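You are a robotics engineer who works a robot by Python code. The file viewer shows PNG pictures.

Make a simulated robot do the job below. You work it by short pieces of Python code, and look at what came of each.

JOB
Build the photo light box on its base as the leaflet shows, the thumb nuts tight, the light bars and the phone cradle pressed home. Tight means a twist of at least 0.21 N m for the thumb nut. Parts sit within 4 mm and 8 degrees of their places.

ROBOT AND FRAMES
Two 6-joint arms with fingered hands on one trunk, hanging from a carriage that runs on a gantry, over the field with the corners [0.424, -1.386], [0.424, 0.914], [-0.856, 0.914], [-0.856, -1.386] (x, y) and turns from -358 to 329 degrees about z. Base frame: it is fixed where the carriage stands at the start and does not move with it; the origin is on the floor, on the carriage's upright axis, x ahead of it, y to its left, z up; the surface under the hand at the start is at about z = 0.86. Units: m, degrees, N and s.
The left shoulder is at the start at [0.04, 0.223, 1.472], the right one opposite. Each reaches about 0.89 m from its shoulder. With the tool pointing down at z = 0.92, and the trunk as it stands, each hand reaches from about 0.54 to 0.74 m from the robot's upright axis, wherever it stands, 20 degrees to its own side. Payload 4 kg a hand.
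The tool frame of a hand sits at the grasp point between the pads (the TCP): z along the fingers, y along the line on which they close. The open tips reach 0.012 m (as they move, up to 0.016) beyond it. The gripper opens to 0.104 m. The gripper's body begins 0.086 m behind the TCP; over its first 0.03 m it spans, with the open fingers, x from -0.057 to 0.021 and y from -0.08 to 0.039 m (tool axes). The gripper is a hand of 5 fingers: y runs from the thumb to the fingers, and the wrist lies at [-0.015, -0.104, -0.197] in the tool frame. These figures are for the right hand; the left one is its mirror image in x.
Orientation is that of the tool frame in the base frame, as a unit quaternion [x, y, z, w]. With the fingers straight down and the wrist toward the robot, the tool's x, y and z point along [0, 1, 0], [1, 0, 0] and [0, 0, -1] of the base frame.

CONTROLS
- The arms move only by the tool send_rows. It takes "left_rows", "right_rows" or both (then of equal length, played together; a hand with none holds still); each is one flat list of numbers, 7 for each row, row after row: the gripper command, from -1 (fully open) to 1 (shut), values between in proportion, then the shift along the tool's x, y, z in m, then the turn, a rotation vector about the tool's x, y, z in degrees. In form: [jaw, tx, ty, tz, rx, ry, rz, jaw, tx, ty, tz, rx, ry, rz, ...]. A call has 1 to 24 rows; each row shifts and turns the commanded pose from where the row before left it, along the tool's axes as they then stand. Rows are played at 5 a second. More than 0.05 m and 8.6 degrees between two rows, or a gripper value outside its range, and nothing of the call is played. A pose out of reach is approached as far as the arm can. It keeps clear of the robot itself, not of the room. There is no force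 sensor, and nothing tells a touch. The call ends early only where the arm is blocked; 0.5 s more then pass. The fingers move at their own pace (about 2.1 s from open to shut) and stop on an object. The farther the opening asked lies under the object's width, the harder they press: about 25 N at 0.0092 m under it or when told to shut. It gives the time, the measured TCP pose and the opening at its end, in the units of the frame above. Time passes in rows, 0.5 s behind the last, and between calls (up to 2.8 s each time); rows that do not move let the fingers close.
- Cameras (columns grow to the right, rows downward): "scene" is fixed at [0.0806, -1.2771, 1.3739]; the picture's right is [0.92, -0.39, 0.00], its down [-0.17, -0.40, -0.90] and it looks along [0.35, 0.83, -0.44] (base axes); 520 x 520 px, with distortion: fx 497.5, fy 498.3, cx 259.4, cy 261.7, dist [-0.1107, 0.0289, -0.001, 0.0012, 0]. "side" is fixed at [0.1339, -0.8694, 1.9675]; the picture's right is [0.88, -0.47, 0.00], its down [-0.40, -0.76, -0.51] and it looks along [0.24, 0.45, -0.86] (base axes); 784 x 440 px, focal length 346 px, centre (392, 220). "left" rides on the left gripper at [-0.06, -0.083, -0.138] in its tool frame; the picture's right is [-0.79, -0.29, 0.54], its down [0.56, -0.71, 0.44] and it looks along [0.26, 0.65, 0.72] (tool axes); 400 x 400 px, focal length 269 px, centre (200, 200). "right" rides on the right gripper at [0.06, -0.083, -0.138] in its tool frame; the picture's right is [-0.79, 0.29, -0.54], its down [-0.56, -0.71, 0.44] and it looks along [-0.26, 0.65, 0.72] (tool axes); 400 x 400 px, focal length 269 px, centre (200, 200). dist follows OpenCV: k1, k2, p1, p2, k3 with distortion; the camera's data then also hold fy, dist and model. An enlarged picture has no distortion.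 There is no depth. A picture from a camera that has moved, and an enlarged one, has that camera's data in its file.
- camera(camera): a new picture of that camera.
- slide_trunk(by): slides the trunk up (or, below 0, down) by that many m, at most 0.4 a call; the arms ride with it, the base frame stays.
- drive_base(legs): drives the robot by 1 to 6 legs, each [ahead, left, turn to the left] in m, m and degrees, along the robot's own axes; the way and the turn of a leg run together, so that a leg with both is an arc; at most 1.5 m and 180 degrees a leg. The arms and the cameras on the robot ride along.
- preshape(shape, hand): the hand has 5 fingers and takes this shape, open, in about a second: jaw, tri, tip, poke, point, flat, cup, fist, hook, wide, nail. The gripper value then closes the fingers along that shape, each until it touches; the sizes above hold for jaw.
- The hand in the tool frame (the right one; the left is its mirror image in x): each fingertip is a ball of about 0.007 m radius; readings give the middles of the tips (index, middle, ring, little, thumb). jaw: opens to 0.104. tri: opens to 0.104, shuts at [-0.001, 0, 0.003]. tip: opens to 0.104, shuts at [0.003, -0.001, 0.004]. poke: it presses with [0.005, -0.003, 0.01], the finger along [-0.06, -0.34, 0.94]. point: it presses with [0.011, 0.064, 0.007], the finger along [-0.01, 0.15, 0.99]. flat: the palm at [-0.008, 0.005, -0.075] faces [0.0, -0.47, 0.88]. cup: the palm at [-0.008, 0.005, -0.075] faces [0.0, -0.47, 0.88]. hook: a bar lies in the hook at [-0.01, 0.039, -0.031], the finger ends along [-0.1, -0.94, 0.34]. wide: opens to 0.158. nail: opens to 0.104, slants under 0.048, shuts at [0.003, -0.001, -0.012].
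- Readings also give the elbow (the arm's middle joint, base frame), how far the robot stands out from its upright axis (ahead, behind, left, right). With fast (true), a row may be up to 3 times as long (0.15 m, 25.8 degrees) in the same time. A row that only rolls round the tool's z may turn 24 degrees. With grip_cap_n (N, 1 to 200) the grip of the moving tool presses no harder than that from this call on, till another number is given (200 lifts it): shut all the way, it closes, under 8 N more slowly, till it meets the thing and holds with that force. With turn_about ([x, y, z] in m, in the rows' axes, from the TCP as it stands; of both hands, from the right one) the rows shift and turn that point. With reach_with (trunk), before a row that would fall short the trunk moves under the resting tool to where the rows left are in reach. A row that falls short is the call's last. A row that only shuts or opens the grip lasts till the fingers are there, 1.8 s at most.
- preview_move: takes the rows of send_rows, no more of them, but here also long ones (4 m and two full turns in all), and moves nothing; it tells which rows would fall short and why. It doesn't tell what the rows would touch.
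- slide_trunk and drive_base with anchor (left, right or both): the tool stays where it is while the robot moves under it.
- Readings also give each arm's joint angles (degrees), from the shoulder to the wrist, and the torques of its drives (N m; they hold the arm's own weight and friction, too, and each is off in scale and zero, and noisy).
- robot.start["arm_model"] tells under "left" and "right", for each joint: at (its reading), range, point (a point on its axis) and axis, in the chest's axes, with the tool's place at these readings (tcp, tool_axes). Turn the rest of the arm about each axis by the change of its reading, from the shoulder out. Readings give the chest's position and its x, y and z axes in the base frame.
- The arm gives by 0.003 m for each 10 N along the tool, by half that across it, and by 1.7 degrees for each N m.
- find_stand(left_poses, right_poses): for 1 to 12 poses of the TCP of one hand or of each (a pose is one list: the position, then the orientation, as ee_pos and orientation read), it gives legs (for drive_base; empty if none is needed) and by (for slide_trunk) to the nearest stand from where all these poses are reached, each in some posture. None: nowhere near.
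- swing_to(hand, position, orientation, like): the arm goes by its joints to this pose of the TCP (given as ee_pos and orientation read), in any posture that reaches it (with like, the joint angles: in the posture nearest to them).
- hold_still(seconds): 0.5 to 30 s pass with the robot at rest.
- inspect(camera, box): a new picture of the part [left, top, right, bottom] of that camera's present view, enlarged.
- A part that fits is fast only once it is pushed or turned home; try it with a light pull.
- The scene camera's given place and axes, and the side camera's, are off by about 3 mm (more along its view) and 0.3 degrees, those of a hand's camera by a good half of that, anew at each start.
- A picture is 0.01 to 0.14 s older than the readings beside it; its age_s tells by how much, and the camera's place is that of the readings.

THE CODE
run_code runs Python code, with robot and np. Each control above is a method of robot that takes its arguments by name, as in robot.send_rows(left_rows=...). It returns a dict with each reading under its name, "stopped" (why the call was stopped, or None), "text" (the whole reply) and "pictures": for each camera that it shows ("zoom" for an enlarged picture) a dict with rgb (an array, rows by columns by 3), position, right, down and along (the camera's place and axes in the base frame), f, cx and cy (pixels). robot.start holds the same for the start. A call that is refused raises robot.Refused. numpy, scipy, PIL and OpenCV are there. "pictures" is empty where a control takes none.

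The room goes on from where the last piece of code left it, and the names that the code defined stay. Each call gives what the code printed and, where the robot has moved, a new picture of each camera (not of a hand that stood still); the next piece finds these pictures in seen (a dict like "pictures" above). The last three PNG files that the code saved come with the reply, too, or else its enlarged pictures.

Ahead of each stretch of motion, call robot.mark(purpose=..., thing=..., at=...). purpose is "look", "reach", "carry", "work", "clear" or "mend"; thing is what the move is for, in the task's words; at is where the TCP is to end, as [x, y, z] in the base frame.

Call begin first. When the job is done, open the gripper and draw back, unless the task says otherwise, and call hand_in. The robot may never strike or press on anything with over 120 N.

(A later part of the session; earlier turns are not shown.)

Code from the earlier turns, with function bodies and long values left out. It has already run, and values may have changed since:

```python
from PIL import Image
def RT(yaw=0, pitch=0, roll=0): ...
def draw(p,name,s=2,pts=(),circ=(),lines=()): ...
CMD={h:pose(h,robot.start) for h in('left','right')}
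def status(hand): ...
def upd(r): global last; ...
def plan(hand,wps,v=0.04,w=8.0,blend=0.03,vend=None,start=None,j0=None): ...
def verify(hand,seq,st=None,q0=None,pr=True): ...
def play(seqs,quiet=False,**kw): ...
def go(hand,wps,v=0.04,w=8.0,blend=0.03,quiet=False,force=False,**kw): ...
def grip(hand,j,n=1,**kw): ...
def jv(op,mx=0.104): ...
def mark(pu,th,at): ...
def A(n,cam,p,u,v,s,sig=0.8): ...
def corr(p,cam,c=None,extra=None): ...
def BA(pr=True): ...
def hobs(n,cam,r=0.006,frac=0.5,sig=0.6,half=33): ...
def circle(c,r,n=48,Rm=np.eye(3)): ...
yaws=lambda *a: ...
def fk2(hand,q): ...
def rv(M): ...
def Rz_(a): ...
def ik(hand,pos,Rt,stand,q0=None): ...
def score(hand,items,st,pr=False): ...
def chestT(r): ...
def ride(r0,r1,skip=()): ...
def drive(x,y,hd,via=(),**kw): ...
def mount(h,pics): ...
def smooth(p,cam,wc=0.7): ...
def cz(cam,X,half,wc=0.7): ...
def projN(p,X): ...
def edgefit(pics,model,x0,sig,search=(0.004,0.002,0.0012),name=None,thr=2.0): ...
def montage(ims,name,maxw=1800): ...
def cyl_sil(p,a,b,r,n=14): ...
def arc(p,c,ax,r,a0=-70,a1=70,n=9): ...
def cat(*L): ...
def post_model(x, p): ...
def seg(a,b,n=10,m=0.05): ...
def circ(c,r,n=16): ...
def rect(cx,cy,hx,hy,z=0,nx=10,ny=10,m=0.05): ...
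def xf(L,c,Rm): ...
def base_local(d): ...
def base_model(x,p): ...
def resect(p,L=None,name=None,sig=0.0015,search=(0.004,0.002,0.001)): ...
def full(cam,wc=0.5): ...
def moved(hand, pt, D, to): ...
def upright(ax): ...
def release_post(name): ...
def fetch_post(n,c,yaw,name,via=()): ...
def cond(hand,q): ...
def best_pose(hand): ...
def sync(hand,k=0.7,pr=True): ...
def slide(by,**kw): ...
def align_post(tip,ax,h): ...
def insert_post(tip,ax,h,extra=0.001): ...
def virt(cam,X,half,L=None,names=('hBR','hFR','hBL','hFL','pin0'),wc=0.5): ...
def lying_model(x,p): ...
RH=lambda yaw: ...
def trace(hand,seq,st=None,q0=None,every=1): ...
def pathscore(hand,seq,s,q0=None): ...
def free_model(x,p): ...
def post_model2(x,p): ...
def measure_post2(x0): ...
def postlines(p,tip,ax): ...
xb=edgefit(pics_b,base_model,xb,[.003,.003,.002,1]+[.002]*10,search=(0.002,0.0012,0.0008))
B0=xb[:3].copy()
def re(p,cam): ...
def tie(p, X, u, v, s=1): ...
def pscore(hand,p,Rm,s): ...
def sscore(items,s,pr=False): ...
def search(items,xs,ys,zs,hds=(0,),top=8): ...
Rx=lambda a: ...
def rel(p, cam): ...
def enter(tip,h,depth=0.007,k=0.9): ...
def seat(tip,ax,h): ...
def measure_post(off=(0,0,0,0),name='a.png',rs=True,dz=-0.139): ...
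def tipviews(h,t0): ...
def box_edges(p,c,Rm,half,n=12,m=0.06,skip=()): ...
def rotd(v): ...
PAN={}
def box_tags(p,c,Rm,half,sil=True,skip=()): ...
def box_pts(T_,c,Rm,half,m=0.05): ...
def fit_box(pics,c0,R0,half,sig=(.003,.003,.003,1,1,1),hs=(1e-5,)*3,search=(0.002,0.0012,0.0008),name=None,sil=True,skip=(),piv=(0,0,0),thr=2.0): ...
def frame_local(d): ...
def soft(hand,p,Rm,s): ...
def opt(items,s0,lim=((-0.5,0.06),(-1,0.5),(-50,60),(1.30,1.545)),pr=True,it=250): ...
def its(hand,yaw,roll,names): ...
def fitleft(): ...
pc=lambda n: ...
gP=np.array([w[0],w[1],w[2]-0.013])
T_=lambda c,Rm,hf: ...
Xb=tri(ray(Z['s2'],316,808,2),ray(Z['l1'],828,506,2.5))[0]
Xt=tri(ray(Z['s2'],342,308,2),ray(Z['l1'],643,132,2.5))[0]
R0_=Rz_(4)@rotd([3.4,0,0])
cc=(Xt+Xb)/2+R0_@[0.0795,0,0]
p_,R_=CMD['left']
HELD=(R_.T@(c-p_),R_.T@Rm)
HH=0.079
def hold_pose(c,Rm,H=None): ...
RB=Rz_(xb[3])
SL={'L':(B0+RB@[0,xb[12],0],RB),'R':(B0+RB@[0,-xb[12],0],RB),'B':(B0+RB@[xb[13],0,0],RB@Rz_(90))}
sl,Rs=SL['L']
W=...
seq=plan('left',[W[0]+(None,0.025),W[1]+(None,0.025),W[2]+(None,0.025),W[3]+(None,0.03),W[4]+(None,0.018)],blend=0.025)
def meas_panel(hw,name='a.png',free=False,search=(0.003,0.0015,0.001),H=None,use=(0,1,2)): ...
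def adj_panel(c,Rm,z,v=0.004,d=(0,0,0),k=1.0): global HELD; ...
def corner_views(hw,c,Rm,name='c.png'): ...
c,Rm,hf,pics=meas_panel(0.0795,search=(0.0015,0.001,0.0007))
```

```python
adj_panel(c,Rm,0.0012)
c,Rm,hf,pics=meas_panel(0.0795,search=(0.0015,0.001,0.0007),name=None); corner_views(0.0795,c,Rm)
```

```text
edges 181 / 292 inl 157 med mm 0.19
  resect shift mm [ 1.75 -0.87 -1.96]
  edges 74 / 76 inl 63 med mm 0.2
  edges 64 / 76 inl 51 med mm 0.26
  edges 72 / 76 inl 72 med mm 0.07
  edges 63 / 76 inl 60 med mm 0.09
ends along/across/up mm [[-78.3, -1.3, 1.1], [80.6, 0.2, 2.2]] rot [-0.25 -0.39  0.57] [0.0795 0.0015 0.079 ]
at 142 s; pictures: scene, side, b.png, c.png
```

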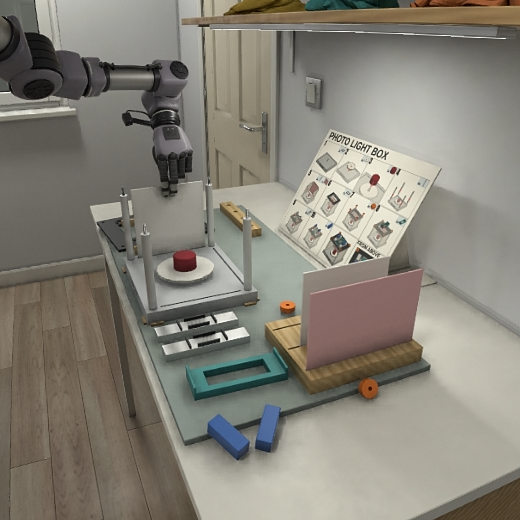

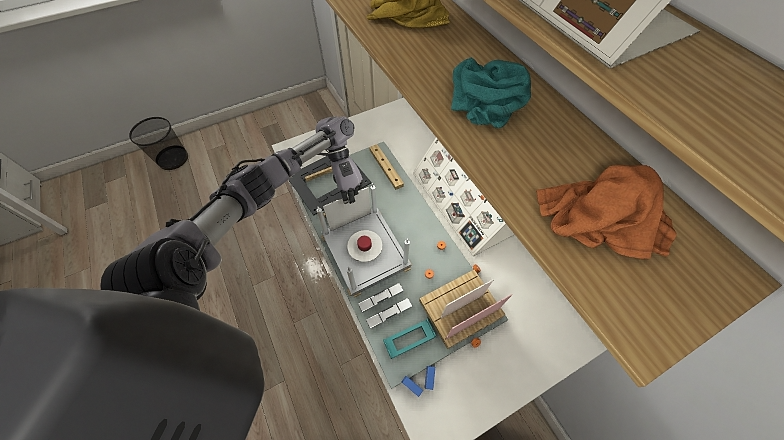

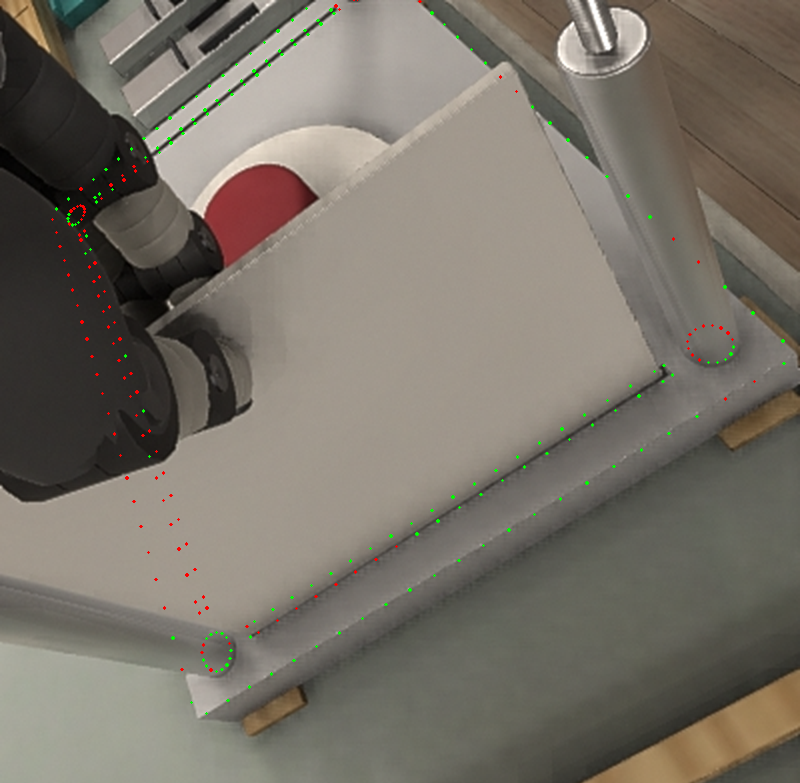

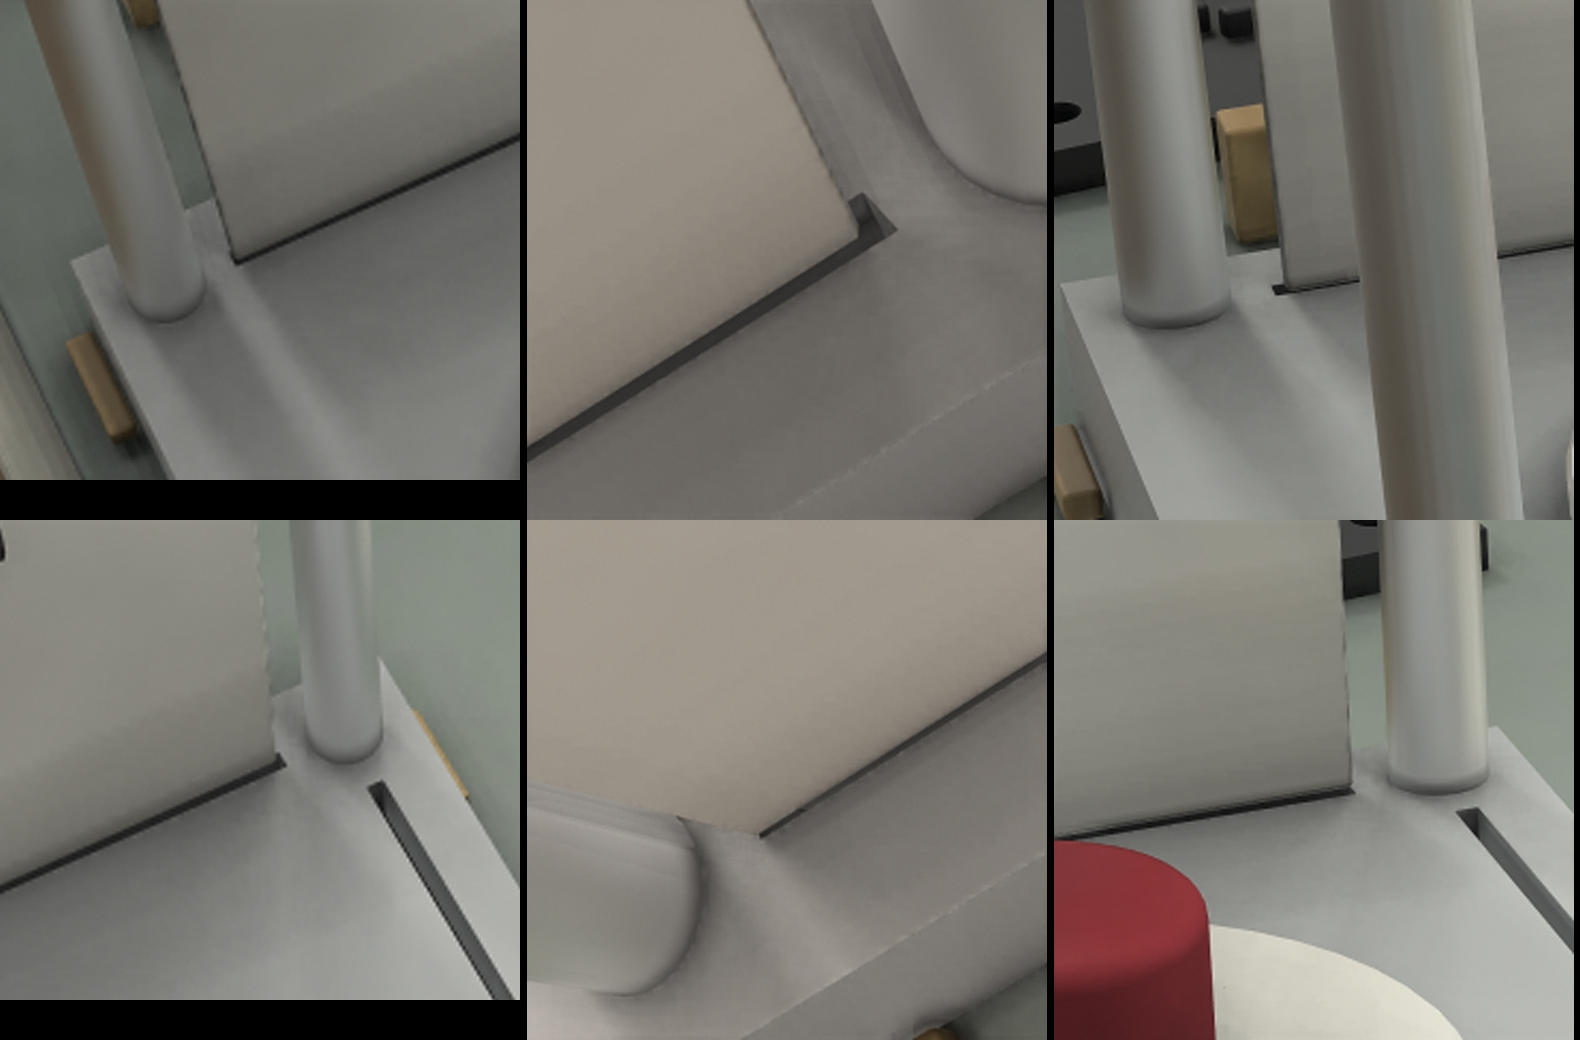

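```python
print([(p['age_s']) for p in pics])
def wait(s=0.5): upd(robot.hold_still(seconds=s))
wait(0.8); status('left')
c,Rm,hf,pics=meas_panel(0.0795,search=(0.0015,0.001,0.0007),name=None); corner_views(0.0795,c,Rm); print([(p['age_s']) for p in pics])
```

```text
[0.049, 0.099, 0.024, 0.024]
left pos [ 0.3019 -0.2459  1.0446] err mm [ 1.1 -0.   0.6] rot err [ 0.   -0.01 -0.19] open 0.0 | stop None t 142.7
  q [18.5, 54.3, 0.0, 52.4, 88.6, -101.5, -110.8] tq [9.2, 13.99, -0.83, 5.6, -0.02, -0.6, 0.01] chest [-0.1617, -0.7643, 1.4982]
  edges 181 / 292 inl 150 med mm 0.18
  resect shift mm [ 1.38 -0.79 -2.15]
  edges 73 / 76 inl 67 med mm 0.18
  edges 69 / 76 inl 66 med mm 0.15
  edges 71 / 76 inl 70 med mm 0.08
  edges 62 / 76 inl 62 med mm 0.09
ends along/across/up mm [[-79.3, -0.3, 1.4], [79.7, 1.0, 1.2]] rot [0.09 0.07 0.47] [0.0795 0.0014 0.079 ]
[0.051, 0.101, 0.026, 0.026]
at 143 s; pictures: scene, side, b.png, c.png
```

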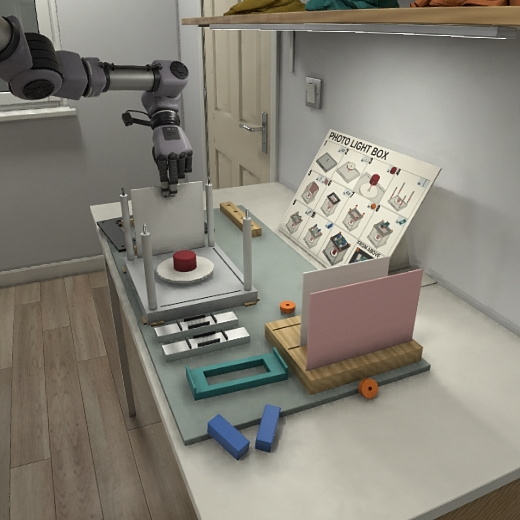

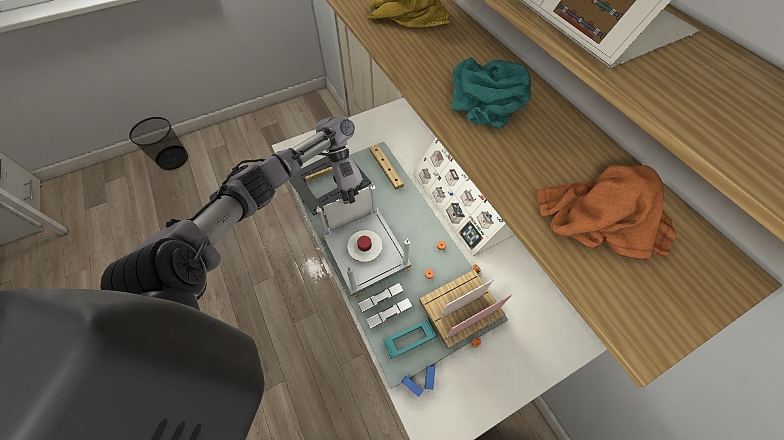

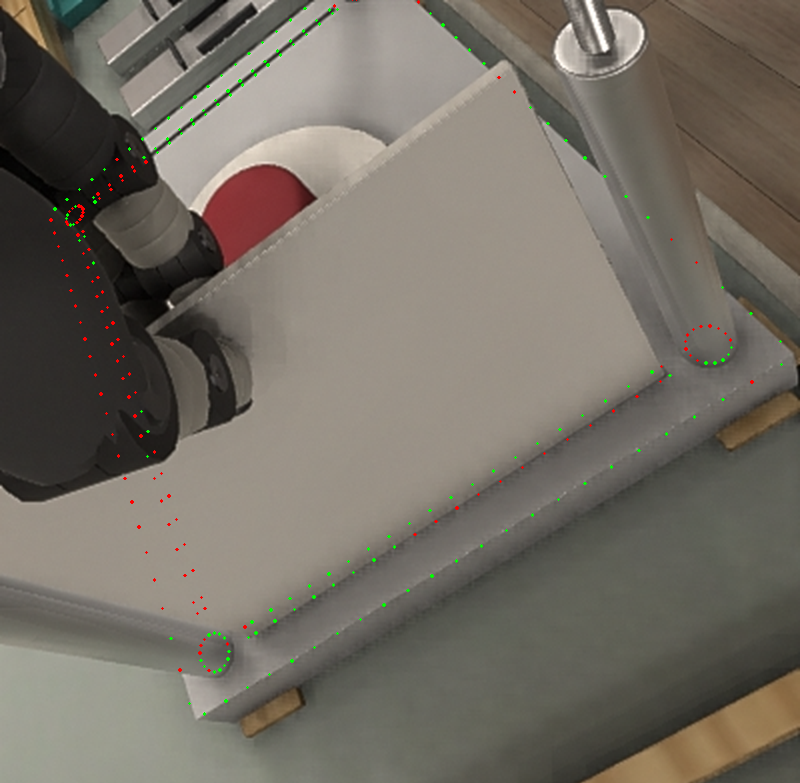

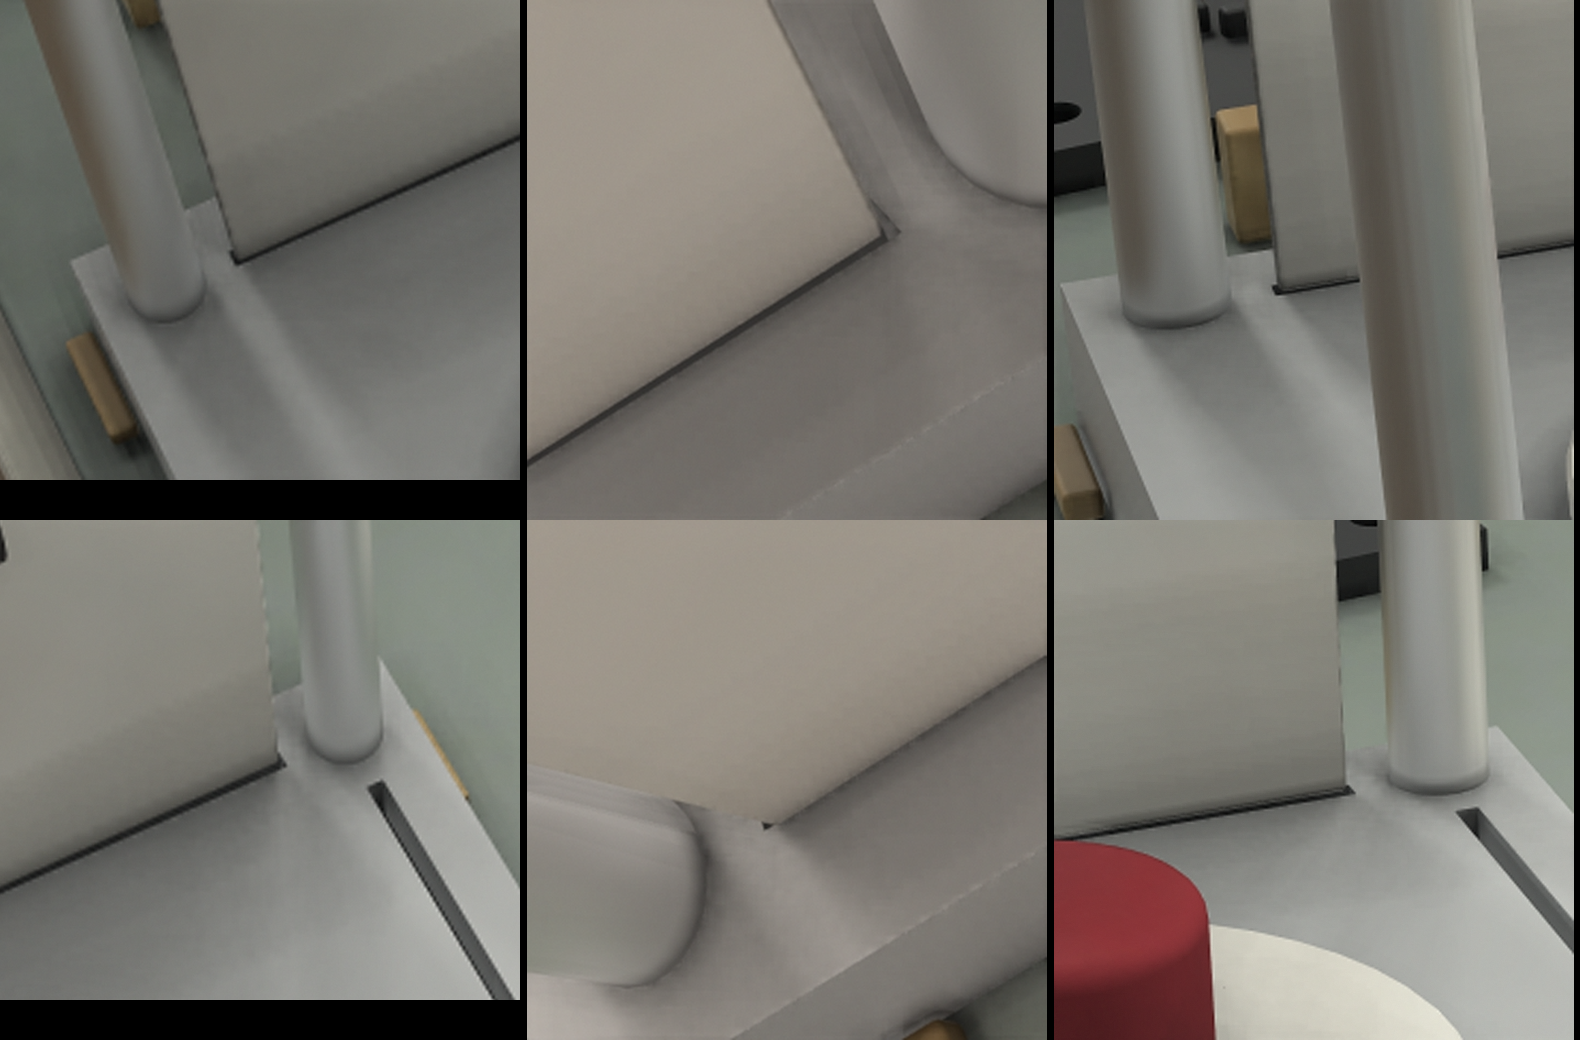

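```python
def panel_wp(z,tilt=0,d=(0,0),yaw=0):
    # pose of the TCP with the middle of the panel's lower edge z above the slot; tilt>0 lowers the -x end
    Rp=Rs@Rz_(yaw)@rotd([0,-tilt,0]); return hold_pose(sl+Rs@np.array([d[0],d[1],z])+Rp@[0,0,HH],Rp)
def regrab(c,Rm):
    global HELD
    p_,R_=CMD['left']; HELD=(R_.T@(c-p_),R_.T@Rm)
regrab(c,Rm)
go('left',[panel_wp(0.0017,0.4,yaw=-0.15),panel_wp(-0.0005,0.9,yaw=-0.15),panel_wp(-0.004,0.5,yaw=-0.1)],v=0.0009,w=0.3,blend=0.0005)
c,Rm,hf,pics=meas_panel(0.0795,search=(0.003,0.0015,0.001),name='a.png'); corner_views(0.0795,c,Rm)
```

```text
verify left rows 11 margin 13.7 err 0.0 min|q6| 100 max step 0 end q [  18.   54.    0.   52.   89. -101. -112.]
left pos [ 0.3005 -0.247   1.0393] err mm [ 1.4 -1.1  0.7] rot err [-0.3  -0.36 -0.04] open 0.0 | stop None t 145.4
  q [18.3, 54.1, 0.0, 51.6, 88.8, -101.0, -112.6] tq [10.02, 14.52, -1.01, 5.52, 0.06, -0.38, 0.03] chest [-0.1617, -0.7643, 1.4982]
  edges 181 / 292 inl 143 med mm 0.2
  resect shift mm [ 1.65 -1.57 -1.42]
  edges 74 / 76 inl 49 med mm 0.21
  edges 67 / 76 inl 46 med mm 0.24
  edges 71 / 76 inl 61 med mm 0.19
  edges 62 / 76 inl 53 med mm 0.2
ends along/across/up mm [[-78.7, -1.3, -0.4], [80.3, -0.0, 1.3]] rot [-0.31 -0.62  0.46] [0.0798 0.0015 0.0769]
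at 145 s; pictures: scene, left, side, b.png, a.png, c.png
```

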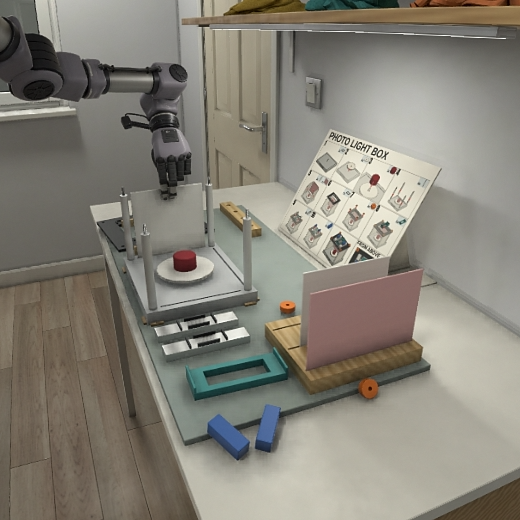

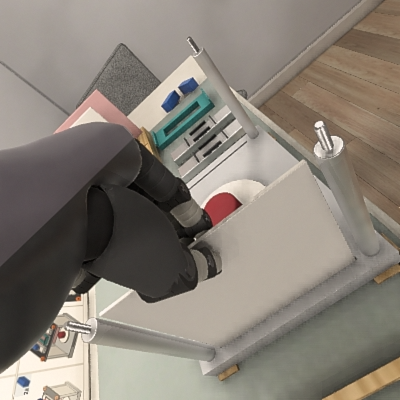

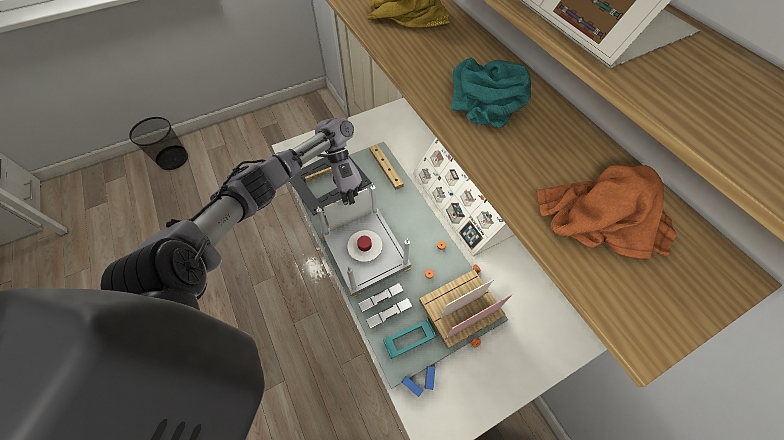

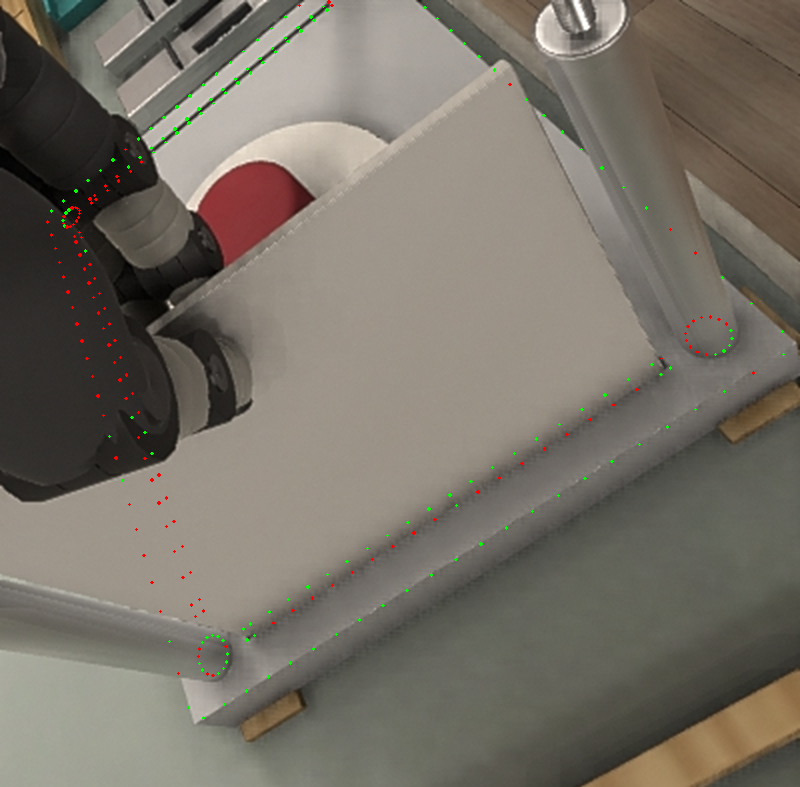

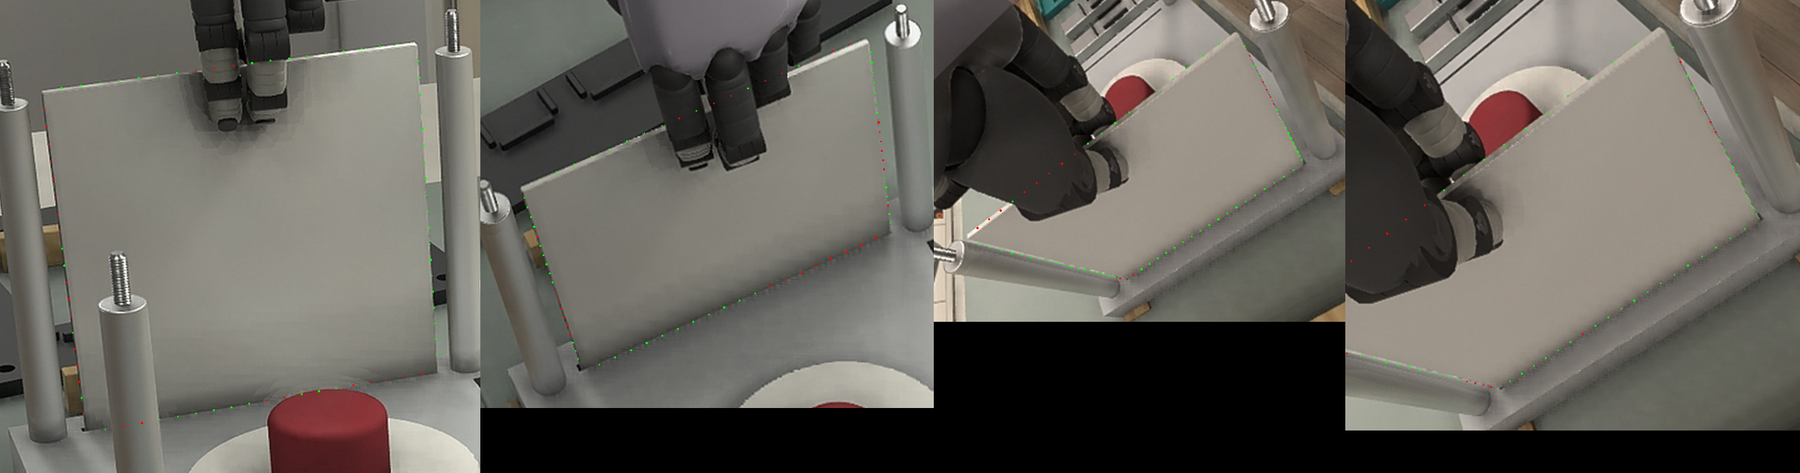

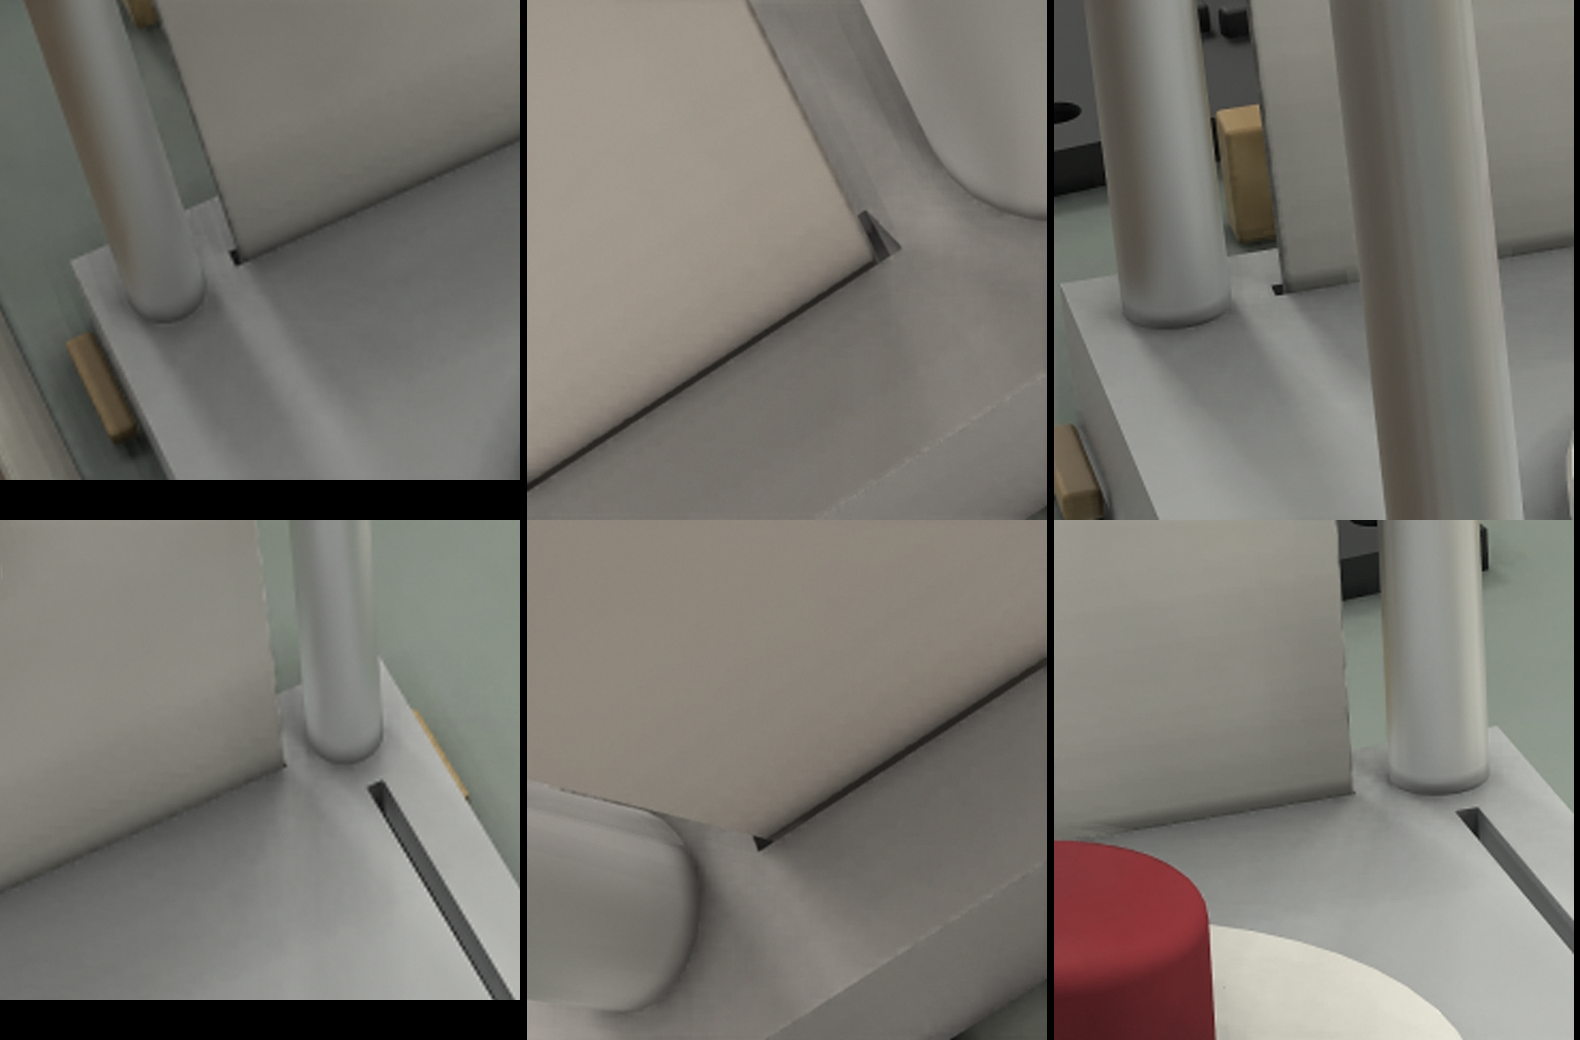

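```python
import time, inspect as _i
for c in ['scene','side','left']:
    p=robot.camera(camera=c)['pictures'][c]
    Image.fromarray(p['rgb']).resize((p['rgb'].shape[1]*2,p['rgb'].shape[0]*2),Image.LANCZOS).save(c+'_now.png')
```

```text
at 145 s; pictures: scene_now.png, side_now.png, left_now.png
```

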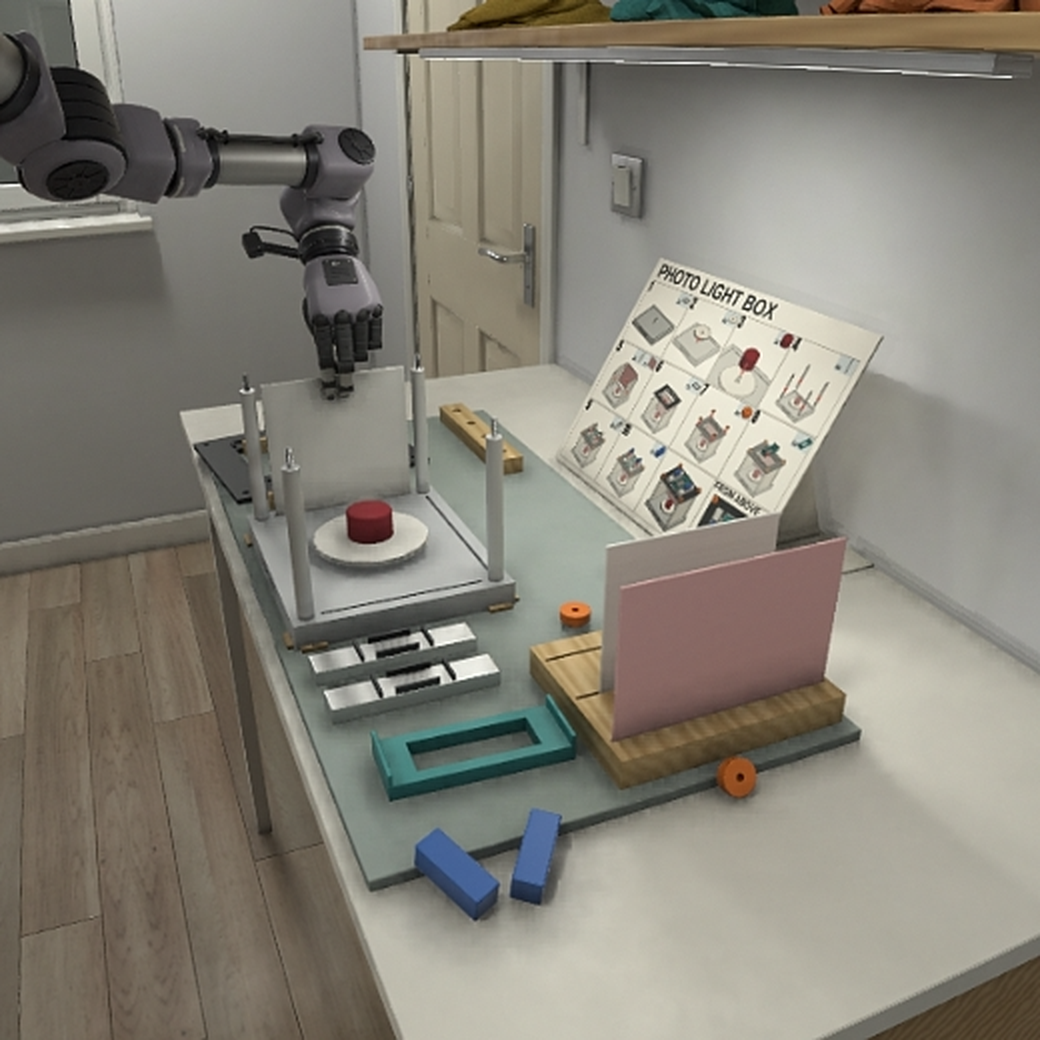

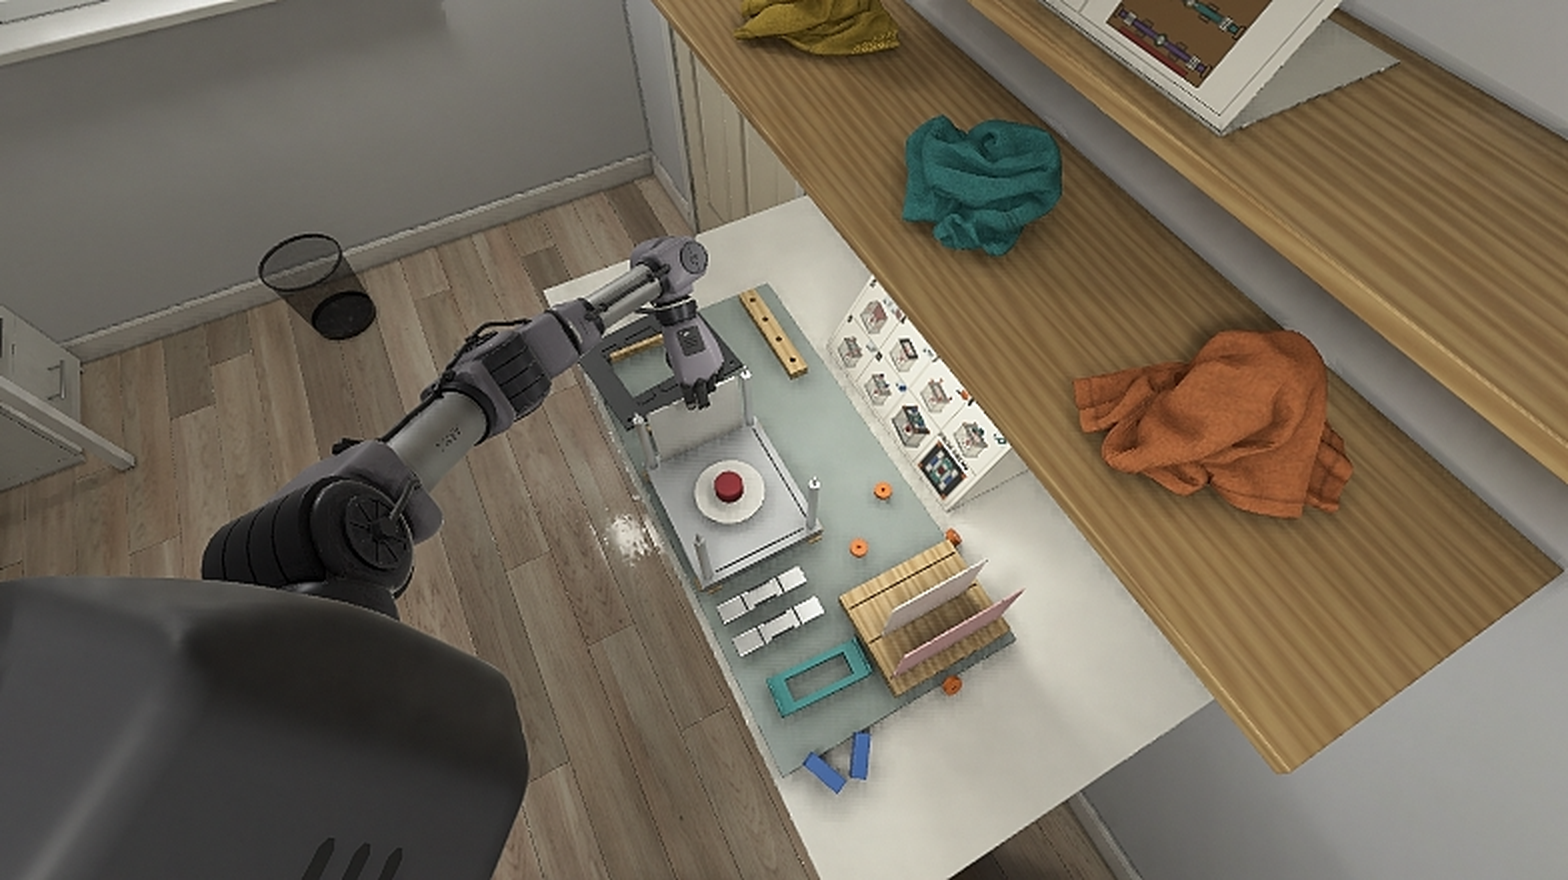

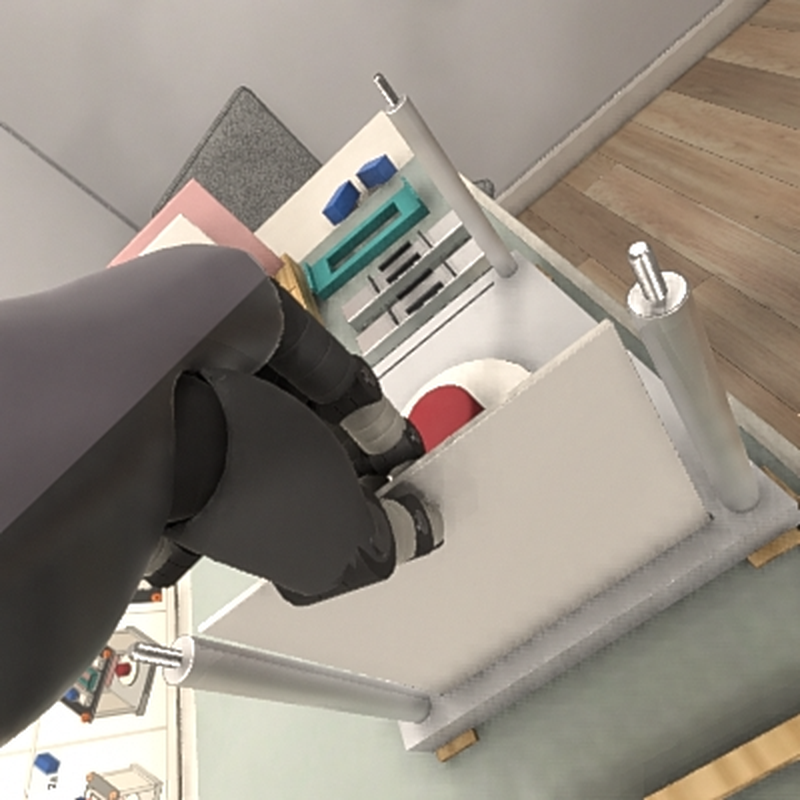

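```python
pt,Rt=panel_wp(-0.0125,0,d=(-0.0004,0),yaw=-0.1)
mark('carry','white side panel',pt)
go('left',[panel_wp(-0.007,0,d=(-0.0004,0),yaw=-0.1),(pt,Rt)],v=0.002,w=0.5)
def meas_top(hw,slot,z0,name='a.png',cams=('scene','side')):
    s_,R_=SL[slot]; c0=s_+[0,0,z0/2]
    pics=[cz(c,c0,{'scene':62,'side':36}[c]) for c in cams]
    c,Rm,hf=fit_box(pics,c0,R_,[hw,0.0015,z0/2],sig=(.001,.001,.002,1,1,.3),hs=(1e-5,1e-5,.002),search=(0.003,0.0015,0.001),name=name)
    print('top z',[round((c+Rm@[a*hw,0,hf[2]])[2],4) for a in(-1,1)],'bottom',round(c[2]-hf[2],4),'off',np.round(R_.T@(c-c0)*1e3,1),'rot',np.round(np.degrees(rv(R_.T@Rm)),2))
    return c,Rm,hf
_=meas_top(0.0795,'L',0.148)
```

```text
verify left rows 6 margin 13.2 err 0.0 min|q6| 101 max step 1 end q [  21.   52.    0.   48.   85. -102. -114.]
left pos [ 0.3011 -0.247   1.0317] err mm [ 1.1 -1.1  1.6] rot err [-0.05 -0.4   0.06] open 0.0 | stop None t 146.8
  q [19.9, 52.8, 0.0, 49.1, 86.4, -101.4, -113.9] tq [10.44, 14.02, -0.6, 5.64, -0.09, -0.59, 0.06] chest [-0.1617, -0.7643, 1.4982]
  edges 71 / 74 inl 59 med mm 0.15
  edges 69 / 74 inl 61 med mm 0.11
top z [np.float64(1.0433), np.float64(1.0445)] bottom 0.8974 off [-1.  -0.7 -0.7] rot [-0.06 -0.43 -0.17]
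at 147 s; pictures: scene, left, side, a.png
```

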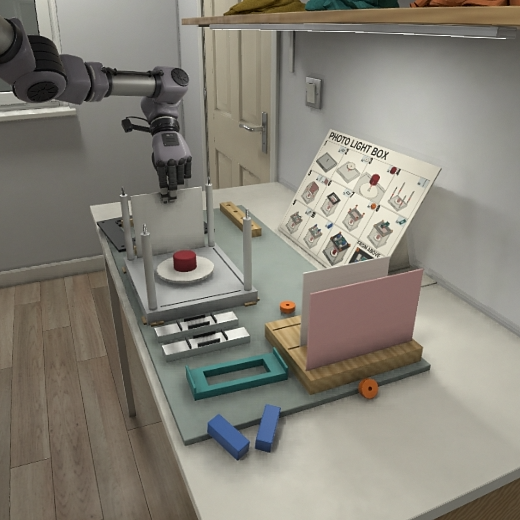

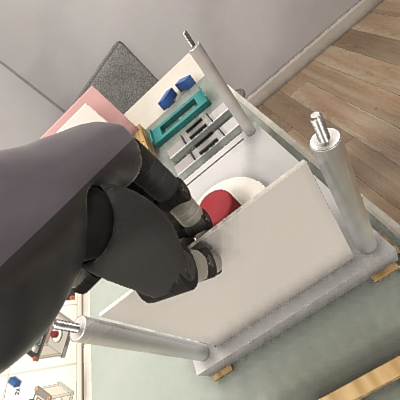

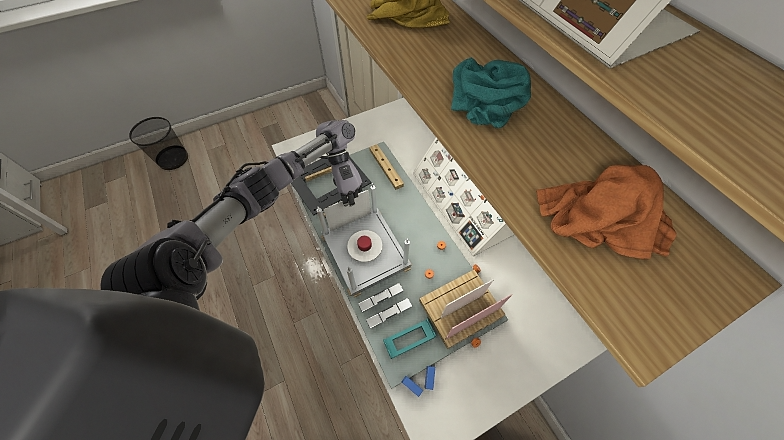

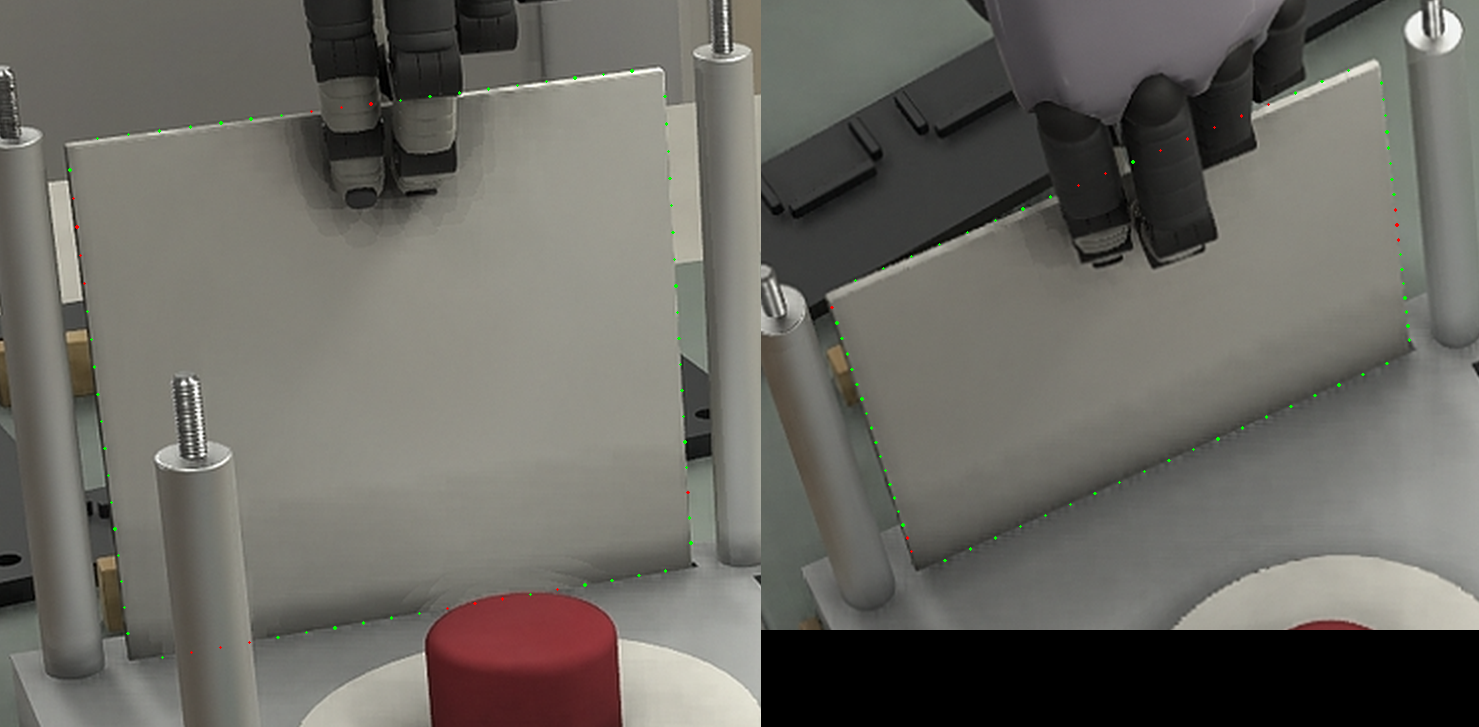

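```python
print(gP)
p0,R0=CMD['left']
mark('clear','white side panel',p0+[0,0,0.045])
grip('left',jv(0.022),1)
hp=np.array([PAN['pk'][0][0],PAN['pk'][0][1],1.058])
mark('reach','pink back panel',hp-[0,0,0.038])
go('left',[(p0+[0,0,0.045],None,jv(0.024),0.02),((0.33,-0.50,1.08),RT(-90),None),((0.46,-0.73,1.064),None,None),(hp,None,None,0.02)],v=0.04,blend=0.03)
_=meas_top(0.0795,'L',0.146)
```

```text
[ 0.4823 -0.6311  1.0199]
left pos [ 0.3012 -0.2468  1.0321] err mm [ 1.2 -0.9  2. ] rot err [-0.05 -0.4   0.06] open 0.0228 | stop None t 148.3
  q [19.9, 52.8, 0.0, 49.2, 86.4, -101.4, -113.8] tq [9.58, 14.16, -1.11, 5.38, -0.12, -0.54, 0.02] chest [-0.1616, -0.7642, 1.4982]
verify left rows 18 margin 12.3 err 0.0 min|q6| 88 max step 10 end q [ 46.  -3.   0.  52.  34. -88. -75.]
left pos [ 0.4822 -0.7504  1.0587] err mm [0.2 0.5 0.7] rot err [ 0.11  0.11 -0.  ] open 0.0251 | stop None t 152.2
  q [45.6, -3.3, 0.0, 52.4, 33.5, -88.8, -74.8] tq [18.82, -0.62, -0.7, 10.24, -0.19, 0.03, 0.03] chest [-0.1616, -0.7643, 1.4982]
  edges 72 / 74 inl 63 med mm 0.07
  edges 71 / 74 inl 65 med mm 0.08
top z [np.float64(1.0432), np.float64(1.0431)] bottom 0.8973 off [-0.4 -0.7 -0.1] rot [-0.13  0.02  0.08]
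at 152 s; pictures: scene, left, side, a.png
```

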